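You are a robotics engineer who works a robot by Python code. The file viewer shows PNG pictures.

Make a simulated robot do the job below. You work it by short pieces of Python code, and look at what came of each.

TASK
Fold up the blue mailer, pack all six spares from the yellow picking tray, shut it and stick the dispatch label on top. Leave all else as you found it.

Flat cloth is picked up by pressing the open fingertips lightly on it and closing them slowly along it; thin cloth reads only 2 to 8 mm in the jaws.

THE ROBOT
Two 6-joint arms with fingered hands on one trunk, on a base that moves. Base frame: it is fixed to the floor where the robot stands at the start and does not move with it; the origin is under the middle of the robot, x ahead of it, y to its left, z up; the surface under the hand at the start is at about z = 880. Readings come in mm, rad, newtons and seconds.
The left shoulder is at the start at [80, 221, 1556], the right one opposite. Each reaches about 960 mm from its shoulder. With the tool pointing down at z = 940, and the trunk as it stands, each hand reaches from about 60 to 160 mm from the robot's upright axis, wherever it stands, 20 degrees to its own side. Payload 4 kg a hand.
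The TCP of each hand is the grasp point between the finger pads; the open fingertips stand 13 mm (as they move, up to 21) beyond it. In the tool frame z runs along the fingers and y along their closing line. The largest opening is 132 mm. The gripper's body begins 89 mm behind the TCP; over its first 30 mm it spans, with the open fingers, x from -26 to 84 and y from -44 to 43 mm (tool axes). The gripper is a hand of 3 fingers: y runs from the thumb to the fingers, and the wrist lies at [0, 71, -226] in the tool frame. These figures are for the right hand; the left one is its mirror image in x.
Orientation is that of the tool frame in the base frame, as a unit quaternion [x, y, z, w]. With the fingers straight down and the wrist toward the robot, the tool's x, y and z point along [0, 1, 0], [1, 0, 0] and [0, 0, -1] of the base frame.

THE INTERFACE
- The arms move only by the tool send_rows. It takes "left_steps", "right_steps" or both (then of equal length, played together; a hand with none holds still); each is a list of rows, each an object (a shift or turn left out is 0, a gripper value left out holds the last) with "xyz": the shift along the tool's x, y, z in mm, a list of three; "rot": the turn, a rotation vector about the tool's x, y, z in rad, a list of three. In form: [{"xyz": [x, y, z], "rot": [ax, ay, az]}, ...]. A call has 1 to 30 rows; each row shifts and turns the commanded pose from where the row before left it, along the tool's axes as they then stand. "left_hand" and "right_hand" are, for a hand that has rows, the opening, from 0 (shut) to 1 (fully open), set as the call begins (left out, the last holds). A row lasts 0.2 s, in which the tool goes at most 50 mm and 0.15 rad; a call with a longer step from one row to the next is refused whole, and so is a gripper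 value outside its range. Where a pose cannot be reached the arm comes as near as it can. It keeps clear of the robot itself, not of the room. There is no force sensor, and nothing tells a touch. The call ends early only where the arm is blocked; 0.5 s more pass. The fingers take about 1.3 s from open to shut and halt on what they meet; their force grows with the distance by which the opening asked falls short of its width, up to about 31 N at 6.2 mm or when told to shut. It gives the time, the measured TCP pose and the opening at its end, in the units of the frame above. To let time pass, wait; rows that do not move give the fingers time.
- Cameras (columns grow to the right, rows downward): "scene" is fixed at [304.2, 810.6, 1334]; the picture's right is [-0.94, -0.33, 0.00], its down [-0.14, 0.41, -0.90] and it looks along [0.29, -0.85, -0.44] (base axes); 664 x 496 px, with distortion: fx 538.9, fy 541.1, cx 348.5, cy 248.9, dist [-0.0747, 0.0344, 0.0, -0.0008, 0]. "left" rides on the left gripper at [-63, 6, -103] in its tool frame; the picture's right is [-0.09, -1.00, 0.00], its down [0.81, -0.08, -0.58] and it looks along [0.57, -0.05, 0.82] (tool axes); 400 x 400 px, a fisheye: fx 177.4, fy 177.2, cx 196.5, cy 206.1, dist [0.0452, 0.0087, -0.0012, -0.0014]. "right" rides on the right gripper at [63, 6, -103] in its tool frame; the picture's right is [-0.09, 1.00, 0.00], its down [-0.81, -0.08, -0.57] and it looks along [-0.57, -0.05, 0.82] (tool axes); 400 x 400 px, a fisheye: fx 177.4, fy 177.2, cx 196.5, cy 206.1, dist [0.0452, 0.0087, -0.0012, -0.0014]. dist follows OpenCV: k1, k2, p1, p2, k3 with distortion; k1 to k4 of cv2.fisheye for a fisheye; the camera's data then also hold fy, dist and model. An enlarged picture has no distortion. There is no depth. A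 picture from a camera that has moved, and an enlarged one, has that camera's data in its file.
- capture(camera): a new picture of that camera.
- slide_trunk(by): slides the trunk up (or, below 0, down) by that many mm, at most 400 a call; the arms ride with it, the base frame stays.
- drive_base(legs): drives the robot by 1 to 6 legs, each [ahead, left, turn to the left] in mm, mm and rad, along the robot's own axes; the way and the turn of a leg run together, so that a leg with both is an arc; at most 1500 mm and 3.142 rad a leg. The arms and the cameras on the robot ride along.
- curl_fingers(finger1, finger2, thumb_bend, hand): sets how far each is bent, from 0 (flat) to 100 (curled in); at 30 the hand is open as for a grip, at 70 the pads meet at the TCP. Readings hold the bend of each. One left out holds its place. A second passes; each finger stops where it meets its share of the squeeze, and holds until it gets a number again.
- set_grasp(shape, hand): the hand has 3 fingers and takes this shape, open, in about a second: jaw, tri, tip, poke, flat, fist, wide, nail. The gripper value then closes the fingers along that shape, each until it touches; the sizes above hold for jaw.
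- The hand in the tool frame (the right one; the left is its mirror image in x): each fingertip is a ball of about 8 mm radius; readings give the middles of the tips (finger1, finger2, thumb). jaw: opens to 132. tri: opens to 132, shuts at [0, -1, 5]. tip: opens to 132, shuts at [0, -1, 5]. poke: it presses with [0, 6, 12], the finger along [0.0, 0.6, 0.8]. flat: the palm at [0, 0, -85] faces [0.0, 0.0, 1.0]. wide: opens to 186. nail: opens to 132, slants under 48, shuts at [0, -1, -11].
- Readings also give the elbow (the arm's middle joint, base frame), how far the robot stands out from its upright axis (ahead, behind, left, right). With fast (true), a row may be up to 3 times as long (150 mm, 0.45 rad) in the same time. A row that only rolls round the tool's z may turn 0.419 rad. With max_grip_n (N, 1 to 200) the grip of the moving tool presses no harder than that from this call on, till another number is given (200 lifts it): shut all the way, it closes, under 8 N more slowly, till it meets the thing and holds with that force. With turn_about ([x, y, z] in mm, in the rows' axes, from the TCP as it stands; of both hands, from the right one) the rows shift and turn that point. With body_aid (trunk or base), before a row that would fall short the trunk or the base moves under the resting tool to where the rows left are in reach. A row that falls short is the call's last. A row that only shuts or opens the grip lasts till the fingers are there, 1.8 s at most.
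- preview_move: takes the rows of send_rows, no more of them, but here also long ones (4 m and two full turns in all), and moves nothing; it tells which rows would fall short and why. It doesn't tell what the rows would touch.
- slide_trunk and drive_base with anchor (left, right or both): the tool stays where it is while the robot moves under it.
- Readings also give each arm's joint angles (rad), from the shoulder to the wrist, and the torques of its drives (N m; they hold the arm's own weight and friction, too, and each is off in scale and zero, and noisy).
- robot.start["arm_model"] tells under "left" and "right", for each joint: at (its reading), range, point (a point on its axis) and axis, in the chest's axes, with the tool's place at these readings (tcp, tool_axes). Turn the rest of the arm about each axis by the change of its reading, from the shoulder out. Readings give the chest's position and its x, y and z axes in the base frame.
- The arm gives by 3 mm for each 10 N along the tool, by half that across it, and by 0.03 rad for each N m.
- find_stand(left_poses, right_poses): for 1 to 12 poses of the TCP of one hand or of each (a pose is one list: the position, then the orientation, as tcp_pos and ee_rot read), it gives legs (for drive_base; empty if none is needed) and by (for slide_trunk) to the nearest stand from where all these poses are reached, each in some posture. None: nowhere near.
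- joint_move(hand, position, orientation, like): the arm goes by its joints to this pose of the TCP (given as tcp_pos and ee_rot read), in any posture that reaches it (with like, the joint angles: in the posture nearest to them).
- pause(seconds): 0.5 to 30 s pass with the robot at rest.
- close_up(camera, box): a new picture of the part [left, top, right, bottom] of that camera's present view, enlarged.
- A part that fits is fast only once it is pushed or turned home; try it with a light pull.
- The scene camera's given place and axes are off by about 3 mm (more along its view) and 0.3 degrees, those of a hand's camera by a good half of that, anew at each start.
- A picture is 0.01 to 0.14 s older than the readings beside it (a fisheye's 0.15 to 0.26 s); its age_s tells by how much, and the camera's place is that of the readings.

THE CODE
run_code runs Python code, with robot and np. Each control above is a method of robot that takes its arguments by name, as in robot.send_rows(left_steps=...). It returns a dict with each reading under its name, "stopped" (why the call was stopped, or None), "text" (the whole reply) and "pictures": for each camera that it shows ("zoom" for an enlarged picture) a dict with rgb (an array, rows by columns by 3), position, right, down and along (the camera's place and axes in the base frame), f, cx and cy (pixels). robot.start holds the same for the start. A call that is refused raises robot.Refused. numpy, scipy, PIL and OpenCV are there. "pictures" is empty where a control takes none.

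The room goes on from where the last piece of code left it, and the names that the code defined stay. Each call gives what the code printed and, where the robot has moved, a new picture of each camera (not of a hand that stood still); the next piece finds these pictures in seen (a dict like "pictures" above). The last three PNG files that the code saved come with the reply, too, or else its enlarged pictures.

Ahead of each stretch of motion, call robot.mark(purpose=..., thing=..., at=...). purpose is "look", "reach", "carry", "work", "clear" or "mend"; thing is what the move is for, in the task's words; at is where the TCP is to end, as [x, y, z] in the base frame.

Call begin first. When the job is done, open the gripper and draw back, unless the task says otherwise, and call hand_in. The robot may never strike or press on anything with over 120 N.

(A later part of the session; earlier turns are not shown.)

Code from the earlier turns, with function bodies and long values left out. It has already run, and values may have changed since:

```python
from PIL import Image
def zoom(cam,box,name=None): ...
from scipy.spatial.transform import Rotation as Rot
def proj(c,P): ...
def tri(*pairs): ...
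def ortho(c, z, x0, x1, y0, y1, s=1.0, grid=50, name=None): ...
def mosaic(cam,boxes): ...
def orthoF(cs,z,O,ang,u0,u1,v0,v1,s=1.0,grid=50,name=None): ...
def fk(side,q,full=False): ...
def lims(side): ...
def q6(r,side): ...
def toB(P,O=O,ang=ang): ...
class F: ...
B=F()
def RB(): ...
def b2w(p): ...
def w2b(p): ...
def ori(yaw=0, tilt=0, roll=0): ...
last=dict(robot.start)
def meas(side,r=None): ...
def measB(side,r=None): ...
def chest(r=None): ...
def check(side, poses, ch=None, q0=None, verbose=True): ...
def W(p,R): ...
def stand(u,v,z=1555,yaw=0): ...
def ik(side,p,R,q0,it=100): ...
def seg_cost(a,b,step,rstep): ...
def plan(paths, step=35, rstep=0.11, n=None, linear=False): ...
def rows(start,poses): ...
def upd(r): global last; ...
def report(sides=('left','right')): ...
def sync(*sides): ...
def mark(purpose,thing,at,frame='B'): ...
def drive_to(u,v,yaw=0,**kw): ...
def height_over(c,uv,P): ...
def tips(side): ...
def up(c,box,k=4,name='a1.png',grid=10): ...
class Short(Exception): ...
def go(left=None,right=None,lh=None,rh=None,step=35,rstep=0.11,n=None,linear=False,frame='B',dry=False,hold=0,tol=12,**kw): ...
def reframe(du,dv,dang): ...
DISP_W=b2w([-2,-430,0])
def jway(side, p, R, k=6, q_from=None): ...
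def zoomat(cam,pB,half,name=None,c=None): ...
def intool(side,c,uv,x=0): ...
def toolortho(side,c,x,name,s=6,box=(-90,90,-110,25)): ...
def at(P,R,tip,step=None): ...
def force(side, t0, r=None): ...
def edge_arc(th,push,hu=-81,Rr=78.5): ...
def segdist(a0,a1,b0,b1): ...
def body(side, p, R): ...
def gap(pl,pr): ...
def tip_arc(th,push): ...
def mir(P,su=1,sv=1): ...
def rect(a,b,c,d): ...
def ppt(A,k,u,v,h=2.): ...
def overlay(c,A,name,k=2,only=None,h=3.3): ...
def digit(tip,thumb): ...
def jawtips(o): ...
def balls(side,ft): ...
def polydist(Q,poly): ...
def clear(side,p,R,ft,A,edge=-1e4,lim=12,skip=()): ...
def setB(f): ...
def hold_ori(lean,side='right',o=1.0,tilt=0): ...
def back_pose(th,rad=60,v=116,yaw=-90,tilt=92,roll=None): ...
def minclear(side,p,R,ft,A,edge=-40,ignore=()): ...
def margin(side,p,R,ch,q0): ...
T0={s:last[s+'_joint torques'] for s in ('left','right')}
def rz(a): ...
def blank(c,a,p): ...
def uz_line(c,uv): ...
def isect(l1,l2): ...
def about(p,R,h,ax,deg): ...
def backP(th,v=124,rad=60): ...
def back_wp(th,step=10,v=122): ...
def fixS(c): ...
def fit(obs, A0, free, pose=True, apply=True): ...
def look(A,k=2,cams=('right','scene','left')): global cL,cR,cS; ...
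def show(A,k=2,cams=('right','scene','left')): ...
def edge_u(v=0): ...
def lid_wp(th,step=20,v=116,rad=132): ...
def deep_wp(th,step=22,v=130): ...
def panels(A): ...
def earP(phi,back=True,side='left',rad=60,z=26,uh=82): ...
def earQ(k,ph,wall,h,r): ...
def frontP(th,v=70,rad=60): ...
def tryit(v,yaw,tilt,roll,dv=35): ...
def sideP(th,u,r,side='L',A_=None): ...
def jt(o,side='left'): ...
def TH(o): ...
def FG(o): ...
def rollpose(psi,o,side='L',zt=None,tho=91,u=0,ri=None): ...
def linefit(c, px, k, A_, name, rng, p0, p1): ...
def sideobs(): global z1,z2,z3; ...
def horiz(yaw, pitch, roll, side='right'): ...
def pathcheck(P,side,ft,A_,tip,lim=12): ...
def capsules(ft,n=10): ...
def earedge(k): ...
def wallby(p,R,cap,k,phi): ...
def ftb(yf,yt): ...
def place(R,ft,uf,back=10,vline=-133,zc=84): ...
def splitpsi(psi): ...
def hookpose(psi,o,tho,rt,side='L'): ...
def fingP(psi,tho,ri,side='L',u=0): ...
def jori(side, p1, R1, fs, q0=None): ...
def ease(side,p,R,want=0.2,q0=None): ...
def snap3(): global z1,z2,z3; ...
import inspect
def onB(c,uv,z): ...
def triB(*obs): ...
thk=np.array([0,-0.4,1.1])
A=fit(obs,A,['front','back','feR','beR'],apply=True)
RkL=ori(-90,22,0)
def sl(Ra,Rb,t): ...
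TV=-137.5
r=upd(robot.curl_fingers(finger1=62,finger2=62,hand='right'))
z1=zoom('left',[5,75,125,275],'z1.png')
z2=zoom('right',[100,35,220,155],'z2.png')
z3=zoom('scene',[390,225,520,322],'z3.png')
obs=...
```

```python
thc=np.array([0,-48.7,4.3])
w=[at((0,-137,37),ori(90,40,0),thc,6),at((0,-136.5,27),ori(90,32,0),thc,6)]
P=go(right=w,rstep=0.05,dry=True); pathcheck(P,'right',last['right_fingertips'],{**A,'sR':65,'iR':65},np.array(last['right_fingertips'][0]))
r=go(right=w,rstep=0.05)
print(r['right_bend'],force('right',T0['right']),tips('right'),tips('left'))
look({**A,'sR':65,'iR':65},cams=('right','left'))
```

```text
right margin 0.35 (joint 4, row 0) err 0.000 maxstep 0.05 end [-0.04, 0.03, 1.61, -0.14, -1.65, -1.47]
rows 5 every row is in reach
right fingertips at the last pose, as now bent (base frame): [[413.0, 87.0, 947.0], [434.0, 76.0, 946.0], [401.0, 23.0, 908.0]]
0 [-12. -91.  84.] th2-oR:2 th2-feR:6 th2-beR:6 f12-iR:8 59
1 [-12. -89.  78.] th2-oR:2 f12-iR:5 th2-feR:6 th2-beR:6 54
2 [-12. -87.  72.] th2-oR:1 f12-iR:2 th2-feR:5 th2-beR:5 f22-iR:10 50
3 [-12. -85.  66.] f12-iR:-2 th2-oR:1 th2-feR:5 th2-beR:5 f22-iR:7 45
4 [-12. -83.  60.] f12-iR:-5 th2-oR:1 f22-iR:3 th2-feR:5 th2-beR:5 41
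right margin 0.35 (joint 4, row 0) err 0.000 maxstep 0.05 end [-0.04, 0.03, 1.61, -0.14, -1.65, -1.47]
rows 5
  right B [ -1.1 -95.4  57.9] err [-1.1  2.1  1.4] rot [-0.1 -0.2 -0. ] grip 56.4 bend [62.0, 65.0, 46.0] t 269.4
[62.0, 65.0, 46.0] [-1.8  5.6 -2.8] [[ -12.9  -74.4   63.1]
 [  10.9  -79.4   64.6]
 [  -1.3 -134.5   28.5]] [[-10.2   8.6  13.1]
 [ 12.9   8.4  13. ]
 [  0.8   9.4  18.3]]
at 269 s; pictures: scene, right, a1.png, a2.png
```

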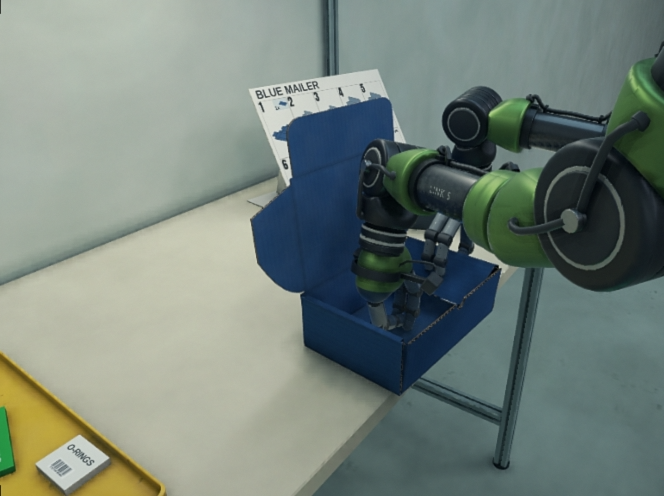

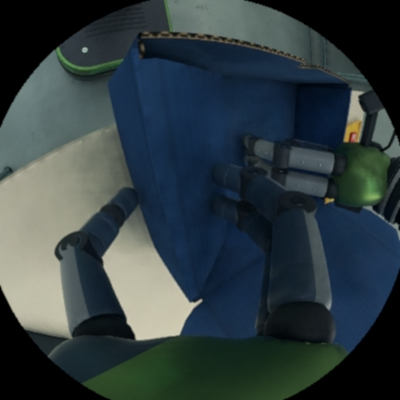

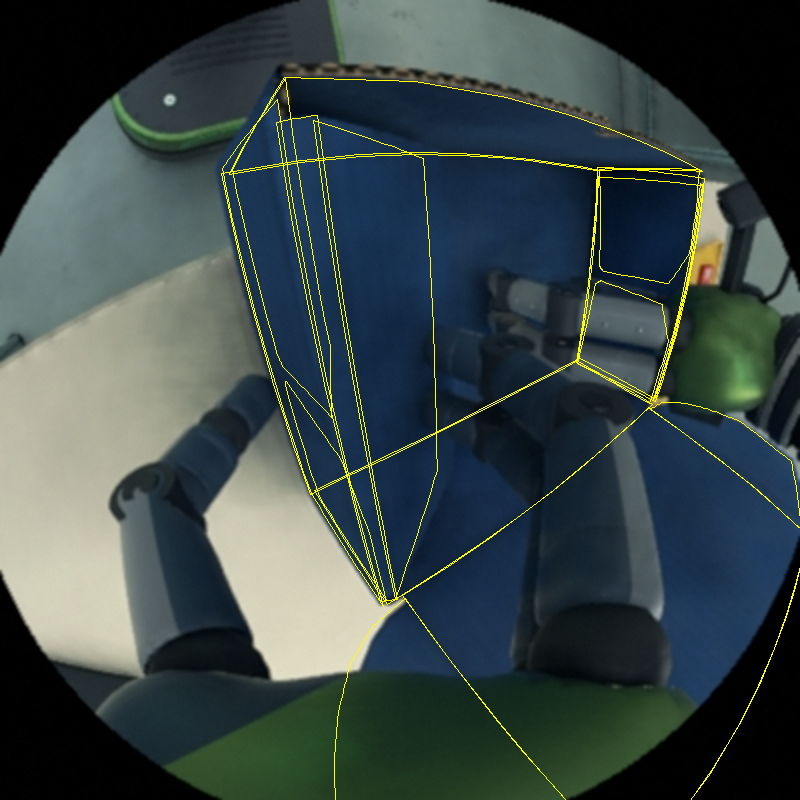

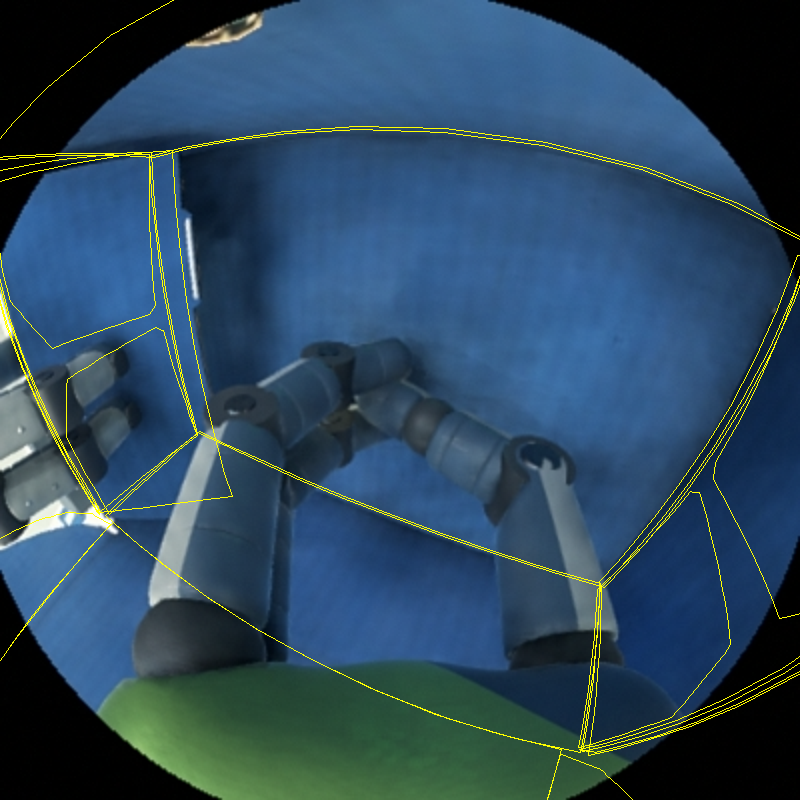

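```python
w=[((0,-121.5,42),ori(90,14,0),14)]
P=go(right=w,rstep=0.12,dry=True)
mark('work','right inner wall of the blue mailer, pressed out against the ears',(0,-121.5,42))
r=go(right=w,rstep=0.12,hold=3,rh=0,max_grip_n=28)
print(r['right_bend'],force('right',T0['right']),tips('right'),tips('left'))
look({**A,'sR':85,'iR':85},cams=('right','left'))
z3=zoom('left',[55,70,135,230],'z3.png')
```

```text
right margin 0.30 (joint 4, row 2) err 0.000 maxstep 0.10 end [-0.16, 0.05, 1.56, -0.44, -1.71, -1.37]
rows 3 every row is in reach
right fingertips at the last pose, as now bent (base frame): [[404.0, 63.0, 923.0], [424.0, 49.0, 924.0], [390.0, -6.0, 908.0]]
right margin 0.30 (joint 4, row 2) err 0.000 maxstep 0.10 end [-0.16, 0.05, 1.56, -0.44, -1.71, -1.37]
rows 6
  right B [  -0.3 -118.1   44.7] err [-0.3  3.4  2.7] rot [ 0.  -0.   0.1] grip 30.5 bend [60.0, 60.0, 60.0] t 271.3
[60.0, 60.0, 60.0] [-2.2  6.1 -5. ] [[ -12.7  -93.8   44. ]
 [  11.8  -92.8   44.4]
 [   0.  -141.3   35. ]] [[-10.4   7.5  12.7]
 [ 13.    8.4  13.1]
 [  0.9   9.4  18.3]]
at 272 s; pictures: scene, right, a1.png, a2.png, z3.png
```

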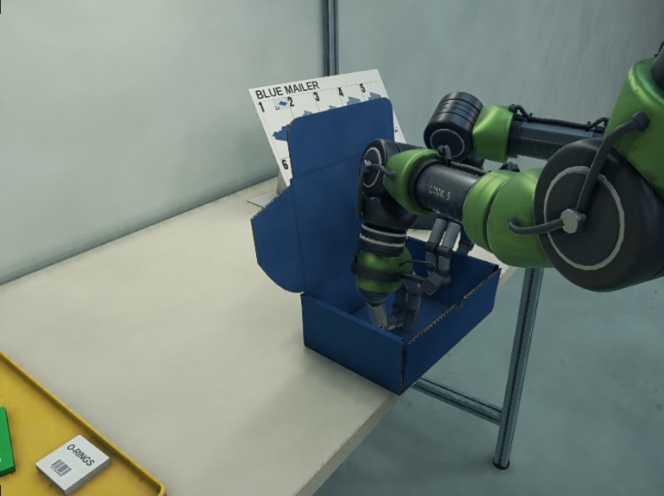

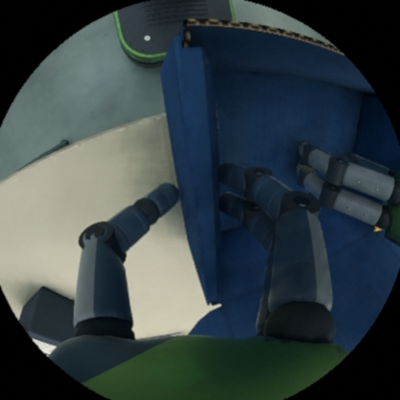

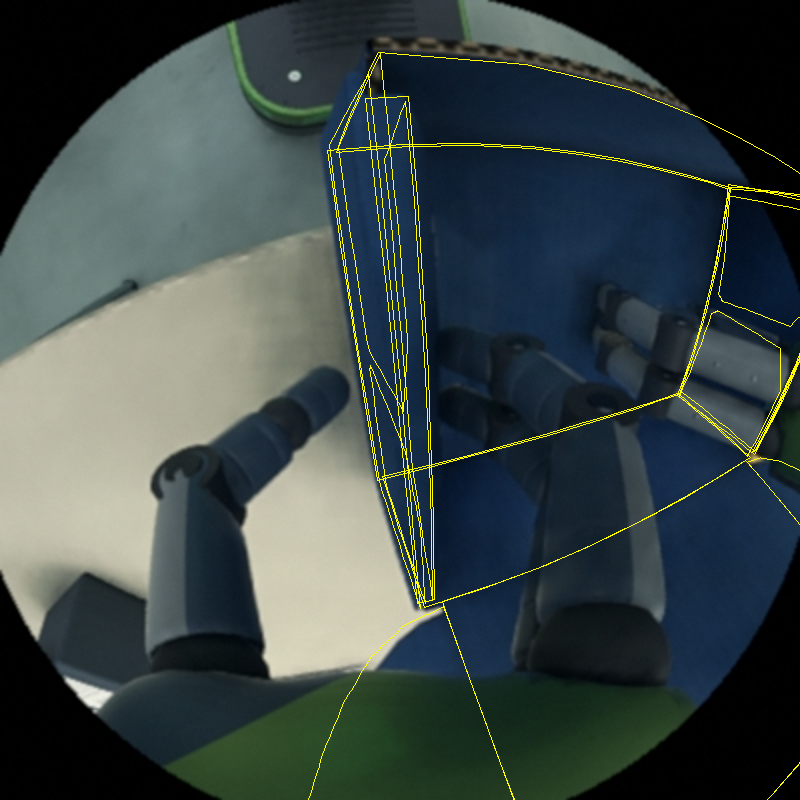

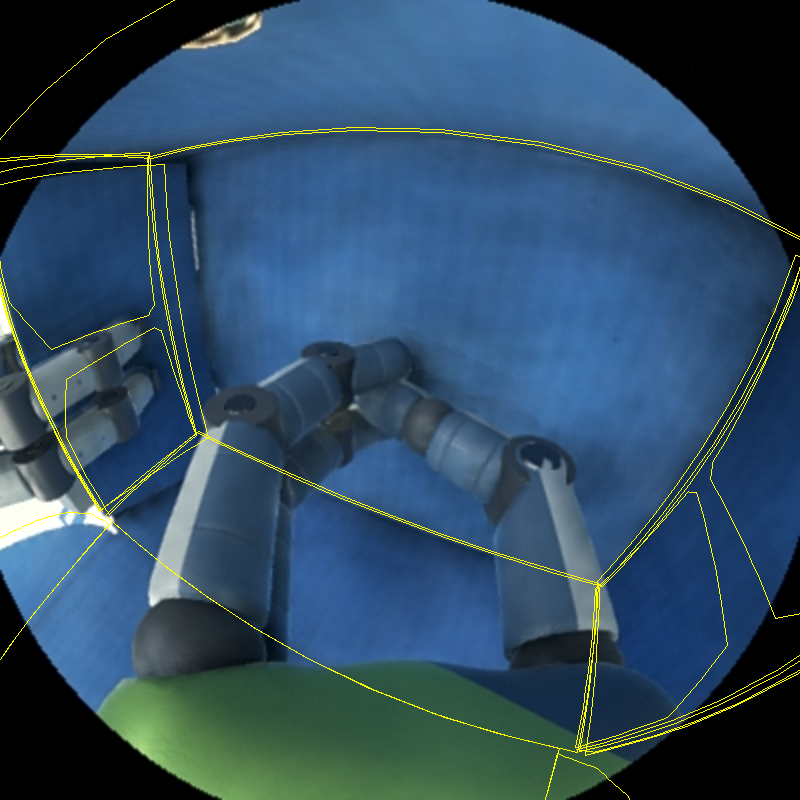

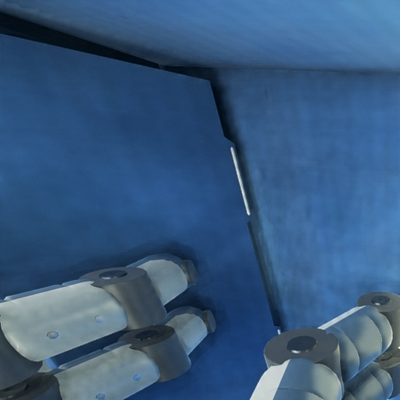

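```python
r=robot.capture(camera='right'); upd(r)
print(r['text'][:900]); print(tips('right'))
```

```text
taken
[[ -12.7  -93.8   44. ]
 [  11.8  -92.8   44.4]
 [   0.  -141.3   35. ]]
at 272 s; pictures: none, as the robot has not moved
```

```python
w=[((0,-121,44),ori(90,32,0),14)]
r=go(right=w,rstep=0.08,hold=2)
print(r['right_bend'],force('right',T0['right']),tips('right'),tips('left'))
look({**A,'sR':90,'iR':90},cams=('right','left'))
z3=zoom('left',[55,70,135,230],'z3.png')
```

```text
right margin 0.33 (joint 4, row 0) err 0.000 maxstep 0.08 end [0.02, 0.02, 1.57, -0.14, -1.6, -1.52]
rows 6
  right B [  -1.1 -122.3   41.2] err [-1.1 -1.3 -2.8] rot [-0.3  0.3 -0.1] grip 17.1 bend [67.0, 67.0, 67.0] t 273.2
[67.0, 67.0, 67.0] [  0.3  -0.2 -20.2] [[ -12.7 -107.2   45.3]
 [  11.2 -108.8   45.7]
 [  -0.9 -129.2   36.3]] [[-10.9   8.5  13.5]
 [ 13.3   8.9  13.1]
 [  2.4   7.9  17.7]]
at 273 s; pictures: scene, right, a1.png, a2.png, z3.png
```

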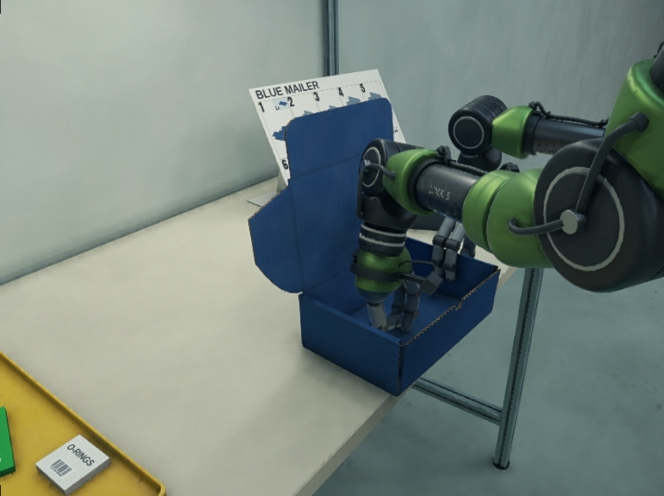

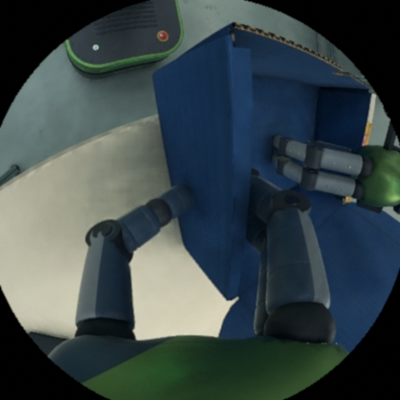

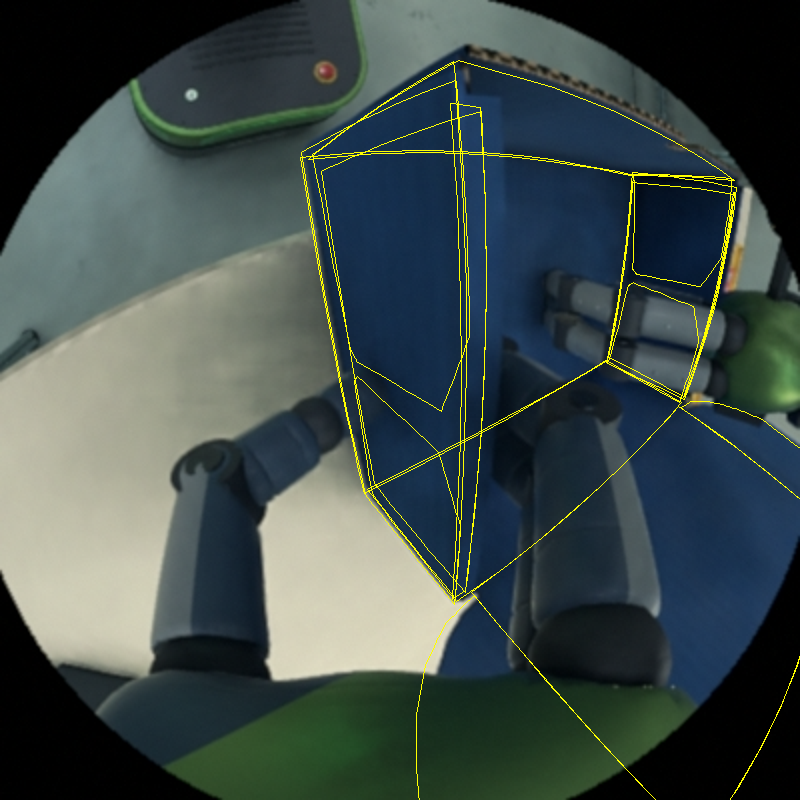

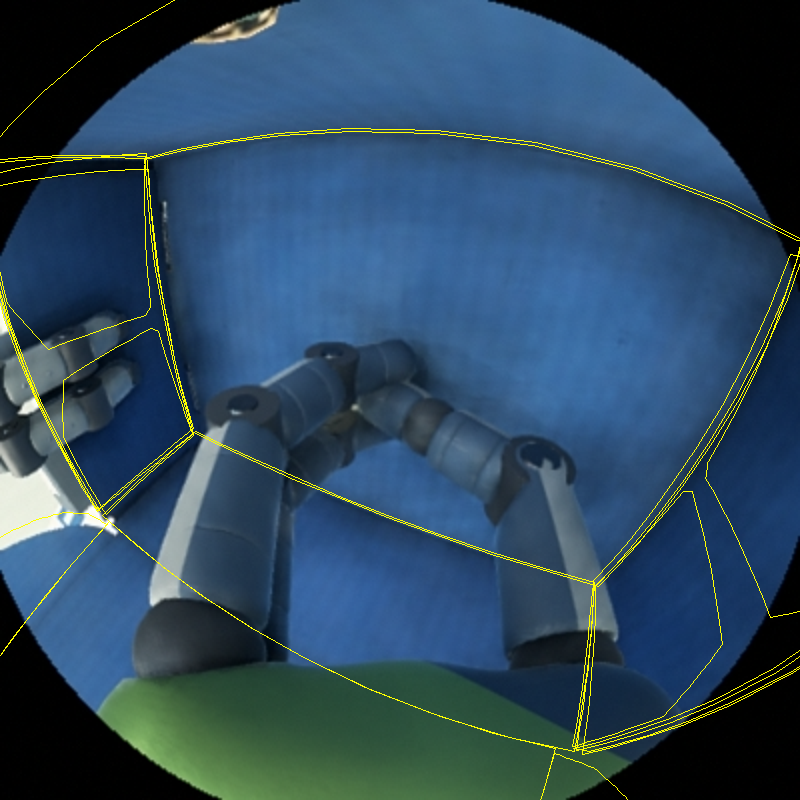

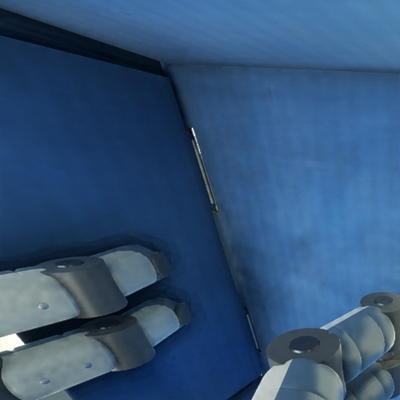

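```python
RpL=ori(-90,55,0)
wr=[((0,-122,38),ori(90,25,0),4),((0,-122,33),ori(90,18,0),4),((0,-122,33),ori(90,18,0)),((0,-122,33),ori(90,18,0)),((0,-122,33),ori(90,18,0))]
wl=[((0,15,7),RkL),((-4,10,30),ori(-90,27,0),20),((-35,-40,88),ori(-90,45,0),30),at((-54,-96,103),RpL,thk,25),at((-54,-107,96),RpL,thk,10)]
P=go(left=wl,right=wr,dry=True)
A.update(sR=90,iR=90)
pathcheck(P,'left',last['left_fingertips'],A,thk)
mark('work','top of the right wall of the blue mailer, pressed down',(-54,-107,89))
r=go(left=wl,right=wr)
T0['left']=r['left_joint torques']
print(tips('right'),tips('left'))
look(A,cams=('right','left'))
```

```text
left margin 0.37 (joint 4, row 4) err 0.000 maxstep 0.10 end [-0.58, 0.1, 1.52, 0.23, -1.49, -1.08]
right margin 0.35 (joint 4, row 2) err 0.000 maxstep 0.08 end [-0.12, 0.04, 1.55, -0.38, -1.66, -1.39]
rows 10 every row is in reach
left fingertips at the last pose, as now bent (base frame): [[350.0, 70.0, 978.0], [372.0, 62.0, 978.0], [362.0, 68.0, 982.0]]
right fingertips at the last pose, as now bent (base frame): [[401.0, 55.0, 915.0], [423.0, 46.0, 916.0], [404.0, 30.0, 912.0]]
0 [ 0. 16.  5.] f12-base:-7 f22-base:-7 f12-table:-4 f22-table:-4 th2-base:-2 th2-table:1 52
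1 [-0. 14.  9.] f12-base:-2 f22-base:-2 f12-table:1 f22-table:1 th2-base:3 th2-table:6 36
2 [-4. 10. 30.]  25
3 [-12.  -2.  50.]  38
4 [-24. -20.  72.]  31
5 [-35. -40.  87.]  23
6 [-44. -63.  96.]  14
7 [-52. -86. 102.]  10
8 [ -54. -100.  102.]  9
9 [ -54. -107.   96.] f12-sR:9 f22-sR:9 f22-iR:9 f12-iR:10 3
left margin 0.37 (joint 4, row 4) err 0.000 maxstep 0.10 end [-0.58, 0.1, 1.52, 0.23, -1.49, -1.08]
right margin 0.35 (joint 4, row 2) err 0.000 maxstep 0.08 end [-0.12, 0.04, 1.55, -0.38, -1.66, -1.39]
rows 10
  left B [ -56.2 -107.5   98. ] err [-2.2 -1.1  1. ] rot [0.  0.1 0.2] grip 0.2 bend [73.0, 73.0, 76.0] t 275.8
  right B [  -0.5 -120.9   38.3] err [-0.5  1.1  5.3] rot [ 0.2 -0.1  0.1] grip 16.4 bend [67.0, 67.0, 68.0] t 275.8
[[ -11.7 -106.7   39.9]
 [  11.6 -106.6   39.6]
 [   0.1 -126.4   36.5]] [[ -68.3 -110.7   96.8]
 [ -44.5 -109.9   98.2]
 [ -55.4 -108.2  102.6]]
at 276 s; pictures: scene, right, left, a1.png, a2.png
```

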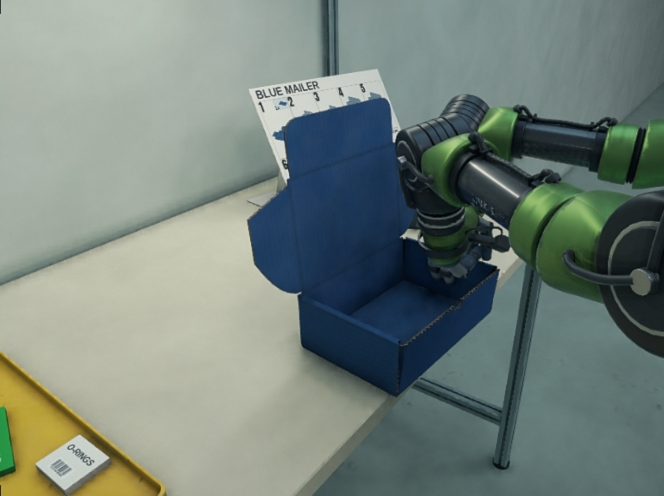

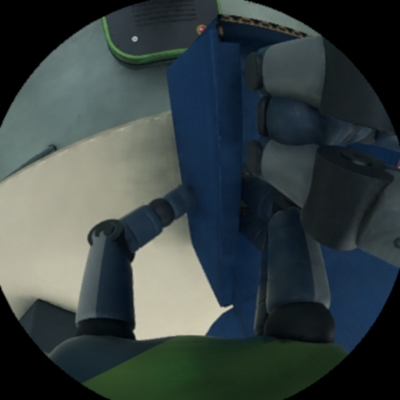

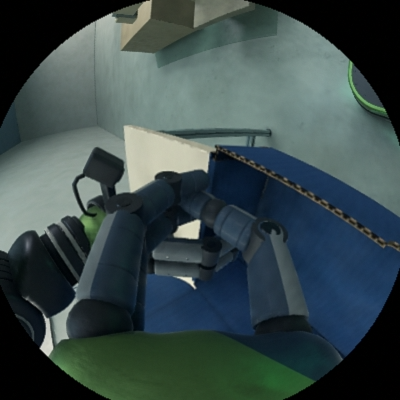

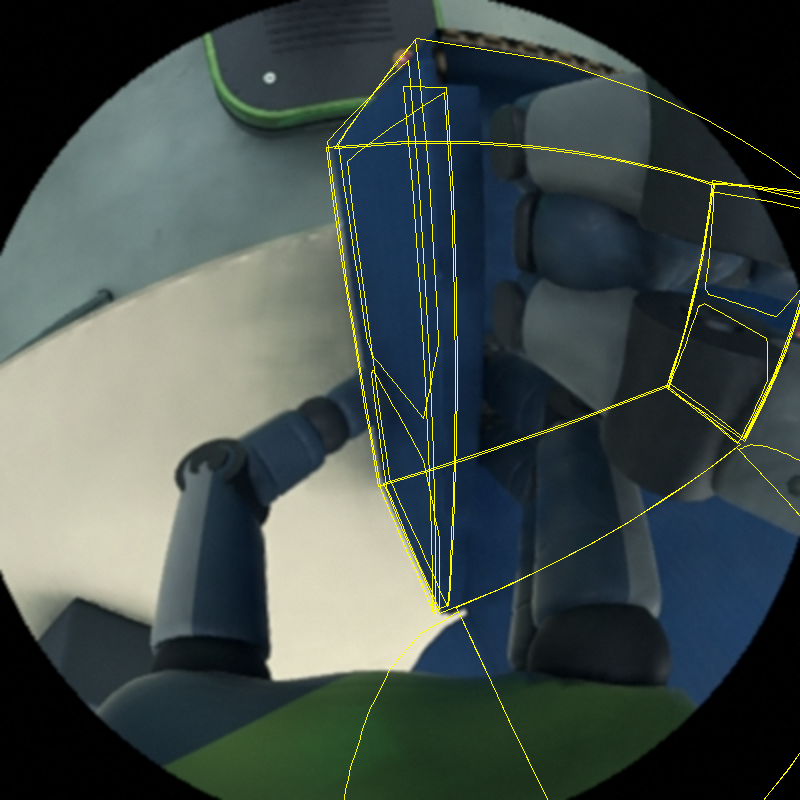

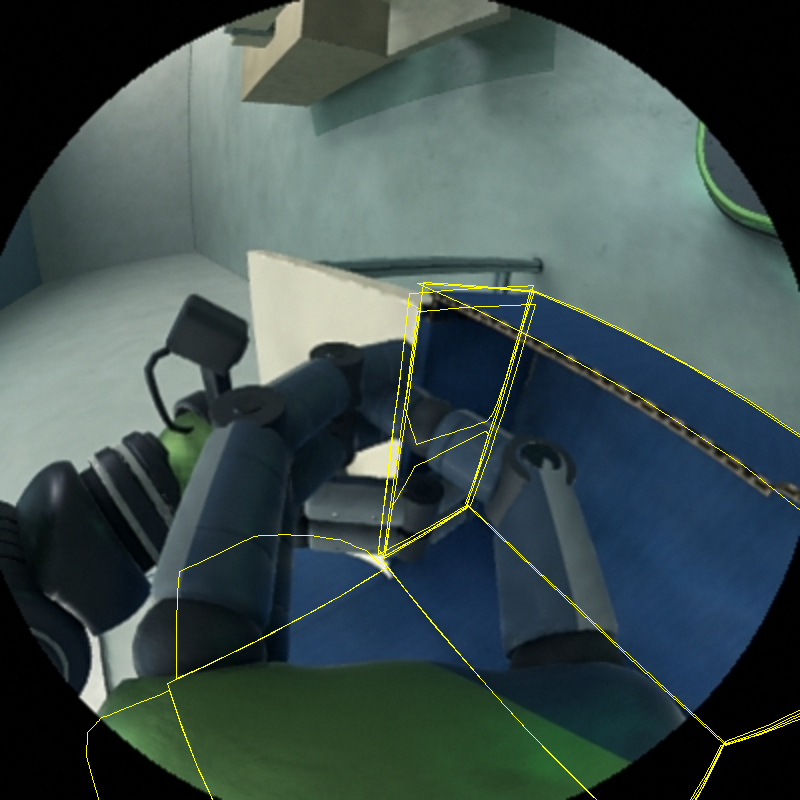

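```python
r=go(left=[at((-54,-109.5,88),RpL,thk,6),at((-54,-109.5,77),RpL,thk,4)],hold=1,tol=16)
print(force('left',T0['left']),tips('right'),tips('left'))
z1=zoom('left',[235,160,285,210],'z1.png')
z2=zoom('scene',[455,240,515,285],'z2.png')
z3=zoom('right',[195,5,275,85],'z3.png')
```

```text
left margin 0.53 (joint 4, row 0) err 0.000 maxstep 0.01 end [-0.58, 0.11, 1.44, 0.23, -1.44, -1.09]
rows 6
  left B [ -54.8 -108.    84.5] err [-0.8  0.9  6.5] rot [-0.4 -0.1  0. ] grip 0.2 bend [71.0, 71.0, 73.0] t 277.5
[-2.   3.1 17.1] [[ -11.7 -107.1   40. ]
 [  11.6 -107.1   39.8]
 [  -0.6 -128.2   37.1]] [[ -66.7 -116.1   86.5]
 [ -42.6 -115.1   87.1]
 [ -54.9 -108.7   88.1]]
at 278 s; pictures: scene, left, z1.png, z2.png, z3.png
```

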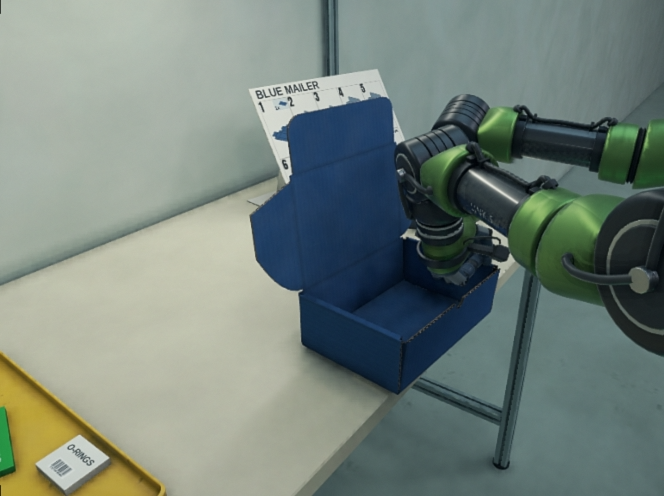

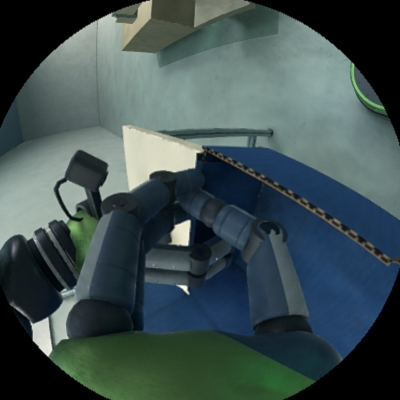

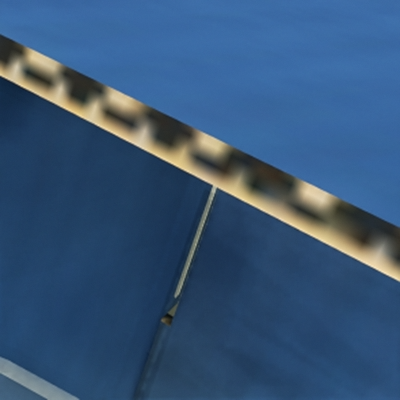

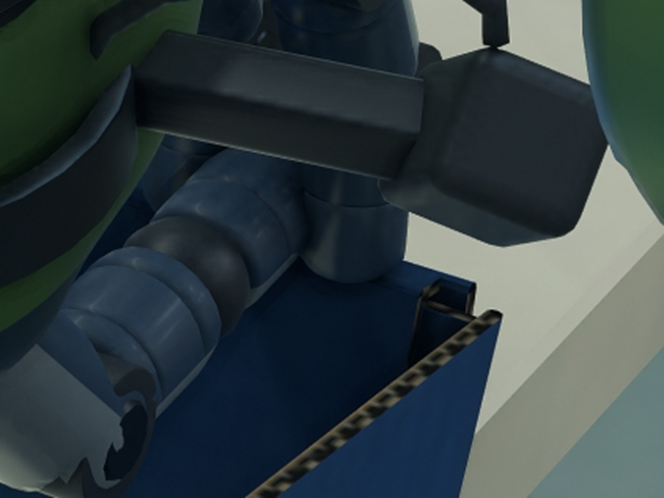

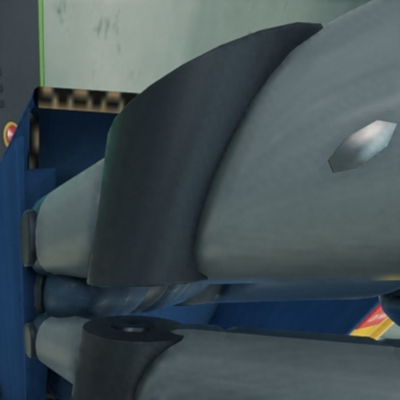

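```python
print('B',B.O,np.degrees(B.ang))
for n,p in dict(t1=(1010,430),t2=(600,540),t3=(665,770),orings=(720,525),shim=(700,660),gask=(820,570),bearing=(985,510),disp=DISP_W[:2],board=(755,-165),robot=last['robot x, y, heading'][:2]).items():
    print(n,w2b(np.array([p[0],p[1],880.])))
print([ (v,round(edge_u(v))) for v in (-400,-200,0,200,400,600)])
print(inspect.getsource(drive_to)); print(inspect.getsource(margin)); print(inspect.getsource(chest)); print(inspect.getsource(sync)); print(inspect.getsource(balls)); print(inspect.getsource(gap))
print(robot.start['text'][:3000])
```

```text
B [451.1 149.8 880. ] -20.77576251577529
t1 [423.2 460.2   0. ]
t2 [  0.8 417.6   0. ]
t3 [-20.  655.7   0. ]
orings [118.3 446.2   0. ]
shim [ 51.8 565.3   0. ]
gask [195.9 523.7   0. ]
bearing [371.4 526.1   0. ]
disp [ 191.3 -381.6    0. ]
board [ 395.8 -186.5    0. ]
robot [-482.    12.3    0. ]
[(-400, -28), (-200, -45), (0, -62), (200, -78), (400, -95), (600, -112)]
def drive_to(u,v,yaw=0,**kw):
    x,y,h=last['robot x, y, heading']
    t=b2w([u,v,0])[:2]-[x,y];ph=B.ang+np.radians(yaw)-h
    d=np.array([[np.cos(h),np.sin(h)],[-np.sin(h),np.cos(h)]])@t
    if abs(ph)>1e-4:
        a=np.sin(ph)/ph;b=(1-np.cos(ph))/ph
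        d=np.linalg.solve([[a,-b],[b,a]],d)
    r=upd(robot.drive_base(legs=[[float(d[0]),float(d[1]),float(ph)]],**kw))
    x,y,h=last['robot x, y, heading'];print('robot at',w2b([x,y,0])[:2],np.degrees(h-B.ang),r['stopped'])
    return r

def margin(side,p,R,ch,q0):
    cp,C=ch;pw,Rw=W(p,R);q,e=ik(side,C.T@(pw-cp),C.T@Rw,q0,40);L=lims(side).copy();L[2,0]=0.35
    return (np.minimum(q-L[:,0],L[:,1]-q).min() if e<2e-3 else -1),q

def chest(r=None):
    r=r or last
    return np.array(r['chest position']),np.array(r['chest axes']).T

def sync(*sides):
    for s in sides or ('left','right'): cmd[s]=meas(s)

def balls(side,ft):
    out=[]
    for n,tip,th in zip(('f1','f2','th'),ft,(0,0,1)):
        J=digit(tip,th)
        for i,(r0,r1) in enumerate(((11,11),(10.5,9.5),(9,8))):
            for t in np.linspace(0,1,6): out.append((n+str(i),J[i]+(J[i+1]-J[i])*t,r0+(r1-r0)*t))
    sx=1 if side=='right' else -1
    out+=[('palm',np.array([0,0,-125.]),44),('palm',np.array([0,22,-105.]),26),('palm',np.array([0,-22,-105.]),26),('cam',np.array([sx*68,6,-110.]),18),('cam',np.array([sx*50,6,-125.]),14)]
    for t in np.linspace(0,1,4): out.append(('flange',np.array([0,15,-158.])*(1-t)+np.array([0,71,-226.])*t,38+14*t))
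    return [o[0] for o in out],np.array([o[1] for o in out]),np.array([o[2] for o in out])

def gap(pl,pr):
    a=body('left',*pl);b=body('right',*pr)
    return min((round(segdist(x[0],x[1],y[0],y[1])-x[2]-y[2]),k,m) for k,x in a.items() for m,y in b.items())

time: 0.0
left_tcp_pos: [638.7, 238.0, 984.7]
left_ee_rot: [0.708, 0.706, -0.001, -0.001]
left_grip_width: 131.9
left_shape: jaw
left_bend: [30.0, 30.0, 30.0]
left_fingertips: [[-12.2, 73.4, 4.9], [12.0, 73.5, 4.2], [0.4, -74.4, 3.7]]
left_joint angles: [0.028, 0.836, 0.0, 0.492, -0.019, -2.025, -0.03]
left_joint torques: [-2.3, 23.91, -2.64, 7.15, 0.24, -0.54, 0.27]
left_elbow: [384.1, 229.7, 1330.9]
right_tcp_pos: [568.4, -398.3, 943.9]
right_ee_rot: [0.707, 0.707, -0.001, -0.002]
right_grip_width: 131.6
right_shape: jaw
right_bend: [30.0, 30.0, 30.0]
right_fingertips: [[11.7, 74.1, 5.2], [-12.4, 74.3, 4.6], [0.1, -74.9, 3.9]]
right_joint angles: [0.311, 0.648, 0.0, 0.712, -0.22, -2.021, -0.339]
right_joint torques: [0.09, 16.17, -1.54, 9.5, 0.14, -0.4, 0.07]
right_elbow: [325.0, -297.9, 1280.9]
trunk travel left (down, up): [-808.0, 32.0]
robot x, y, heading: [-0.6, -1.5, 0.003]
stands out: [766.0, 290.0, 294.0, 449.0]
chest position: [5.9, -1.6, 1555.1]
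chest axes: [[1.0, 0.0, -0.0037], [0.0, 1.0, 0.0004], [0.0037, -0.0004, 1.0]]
at 278 s; pictures: none, as the robot has not moved
```

```python
def chest_at(u,v,yaw,dz=0):
    cp,C=chest();p=b2w([u,v,0]);p[2]=cp[2]+dz
    return p,Rot.from_euler('z',B.ang+np.radians(yaw)).as_matrix()
print(lims('left'))
q0=np.array([0,0.3,1.2,0,-1.6,-0.5])
pts=dict(orings=(118,446),shim=(52,565),gask=(196,524),bear=(371,526),box1=(85,210),box2=(85,70))
for st in ((-400,150,5,0),(-400,190,10,0),(-380,200,5,-50),(-380,200,5,-120)):
    ch=chest_at(*st);print(st)
    for n,p in pts.items():
        print('  ',n,[ [round(float(margin('left',(*p,12),ori(y,t,0),ch,q0+[0,0,0,0,0,np.radians(y)])[0]),2) for t in (0,15)] for y in (-150,-120,-90,-45,0,45,90)])
```

```text
[[-1.9  1.9]
 [-1.2  2.2]
 [ 0.   2.6]
 [-2.9  2.9]
 [-2.   2. ]
 [-3.   3. ]]
(-400, 150, 5, 0)
   orings [[0.45, 0.3], [0.86, 0.79], [0.54, 0.59], [0.17, 0.29], [0.03, 0.13], [0.09, 0.2], [0.38, 0.47]]
   shim [[-0.01, -0.05], [0.75, 0.54], [0.69, 0.68], [0.25, 0.36], [-0.01, 0.13], [-0.03, 0.11], [0.2, 0.32]]
   gask [[0.3, 0.19], [0.58, 0.35], [0.34, 0.31], [-1.0, 0.22], [-1.0, 0.16], [-1.0, 0.18], [-1.0, 0.25]]
   bear [[-1.0, -1.0], [-1.0, -1.0], [-1.0, -1.0], [-1.0, -1.0], [-1.0, -1.0], [-1.0, -1.0], [-1.0, -1.0]]
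   box1 [[0.85, 0.79], [0.53, 0.58], [0.26, 0.37], [0.03, 0.15], [0.03, 0.14], [0.25, 0.35], [0.66, 0.67]]
   box2 [[0.64, 0.57], [0.4, 0.53], [-1.0, 0.4], [-1.0, 0.25], [-1.0, 0.31], [0.36, 0.53], [0.7, 0.58]]
(-400, 190, 10, 0)
   orings [[0.58, 0.41], [0.81, 0.77], [0.5, 0.57], [0.18, 0.28], [0.09, 0.14], [0.16, 0.25], [0.45, 0.52]]
   shim [[0.17, 0.08], [0.87, 0.66], [0.62, 0.64], [0.2, 0.32], [-0.02, 0.11], [-0.0, 0.13], [0.25, 0.37]]
   gask [[0.44, 0.27], [0.49, 0.24], [0.16, 0.18], [-1.0, 0.05], [-1.0, -0.1], [-1.0, -0.01], [-1.0, 0.13]]
   bear [[-1.0, -1.0], [-1.0, -1.0], [-1.0, -1.0], [-1.0, -1.0], [-1.0, -1.0], [-1.0, -1.0], [-1.0, -1.0]]
   box1 [[0.84, 0.75], [0.54, 0.6], [0.31, 0.39], [0.13, 0.19], [0.17, 0.21], [0.34, 0.43], [0.74, 0.74]]
   box2 [[0.32, 0.2], [-1.0, 0.13], [-1.0, 0.04], [-1.0, -1.0], [-1.0, -0.01], [-1.0, 0.13], [0.47, 0.23]]
(-380, 200, 5, -50)
   orings [[0.52, 0.38], [0.65, 0.59], [0.33, 0.38], [-0.05, 0.08], [-0.21, -0.06], [-0.08, 0.05], [0.28, 0.35]]
   shim [[0.11, 0.05], [0.77, 0.59], [0.49, 0.48], [0.04, 0.16], [-0.24, -0.06], [-0.22, -0.05], [0.08, 0.19]]
   gask [[0.35, 0.24], [0.81, 0.74], [0.52, 0.54], [0.17, 0.24], [0.07, 0.07], [0.09, 0.13], [0.33, 0.39]]
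   bear [[-1.0, -1.0], [-1.0, -1.0], [-1.0, -1.0], [-1.0, -1.0], [-1.0, -1.0], [-1.0, -1.0], [-1.0, -1.0]]
   box1 [[0.66, 0.6], [0.35, 0.4], [0.08, 0.19], [-0.16, -0.02], [-0.12, 0.01], [0.17, 0.26], [0.62, 0.58]]
   box2 [[0.62, 0.62], [0.35, 0.41], [0.19, 0.23], [-1.0, 0.09], [0.14, 0.19], [0.41, 0.46], [0.83, 0.71]]
(-380, 200, 5, -120)
   orings [[0.44, 0.33], [0.49, 0.4], [0.18, 0.2], [-0.23, -0.11], [-0.42, -0.26], [-0.26, -0.14], [0.13, 0.16]]
   shim [[0.08, 0.03], [0.64, 0.47], [0.34, 0.3], [-0.12, -0.02], [-0.43, -0.26], [-0.41, -0.25], [-0.08, 0.01]]
   gask [[0.28, 0.21], [0.64, 0.54], [0.35, 0.35], [-0.04, 0.04], [-0.23, -0.14], [-0.16, -0.07], [0.15, 0.2]]
   bear [[0.16, -1.0], [-1.0, -1.0], [-1.0, -1.0], [-1.0, -1.0], [-1.0, -1.0], [-1.0, -1.0], [-1.0, -1.0]]
   box1 [[0.5, 0.42], [0.19, 0.21], [-0.09, 0.0], [-0.37, -0.22], [-0.32, -0.19], [0.01, 0.08], [0.46, 0.39]]
   box2 [[0.45, 0.43], [0.17, 0.22], [-0.05, 0.02], [-0.19, -0.13], [-0.09, -0.02], [0.24, 0.27], [0.66, 0.57]]
at 278 s; pictures: none, as the robot has not moved
```

```python
S0=robot.start['pictures']
im=Image.fromarray(S0['scene']['rgb']).resize((1328,992),Image.LANCZOS)
from PIL import ImageDraw
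d=ImageDraw.Draw(im)
for x in (100,150,200,250,290):
    pp=proj(S0['scene'],[[x,0,z] for z in (300,880,1300)])*2
    d.line([tuple(p) for p in pp],fill=(255,255,0)); d.text(tuple(pp[1]),str(x),fill=(255,0,0))
im.save('z1.png')
Image.fromarray(np.hstack([S0['left']['rgb'],S0['right']['rgb']])).resize((1600,800),Image.LANCZOS).save('z2.png')
```

```text
at 278 s; pictures: z1.png, z2.png
```

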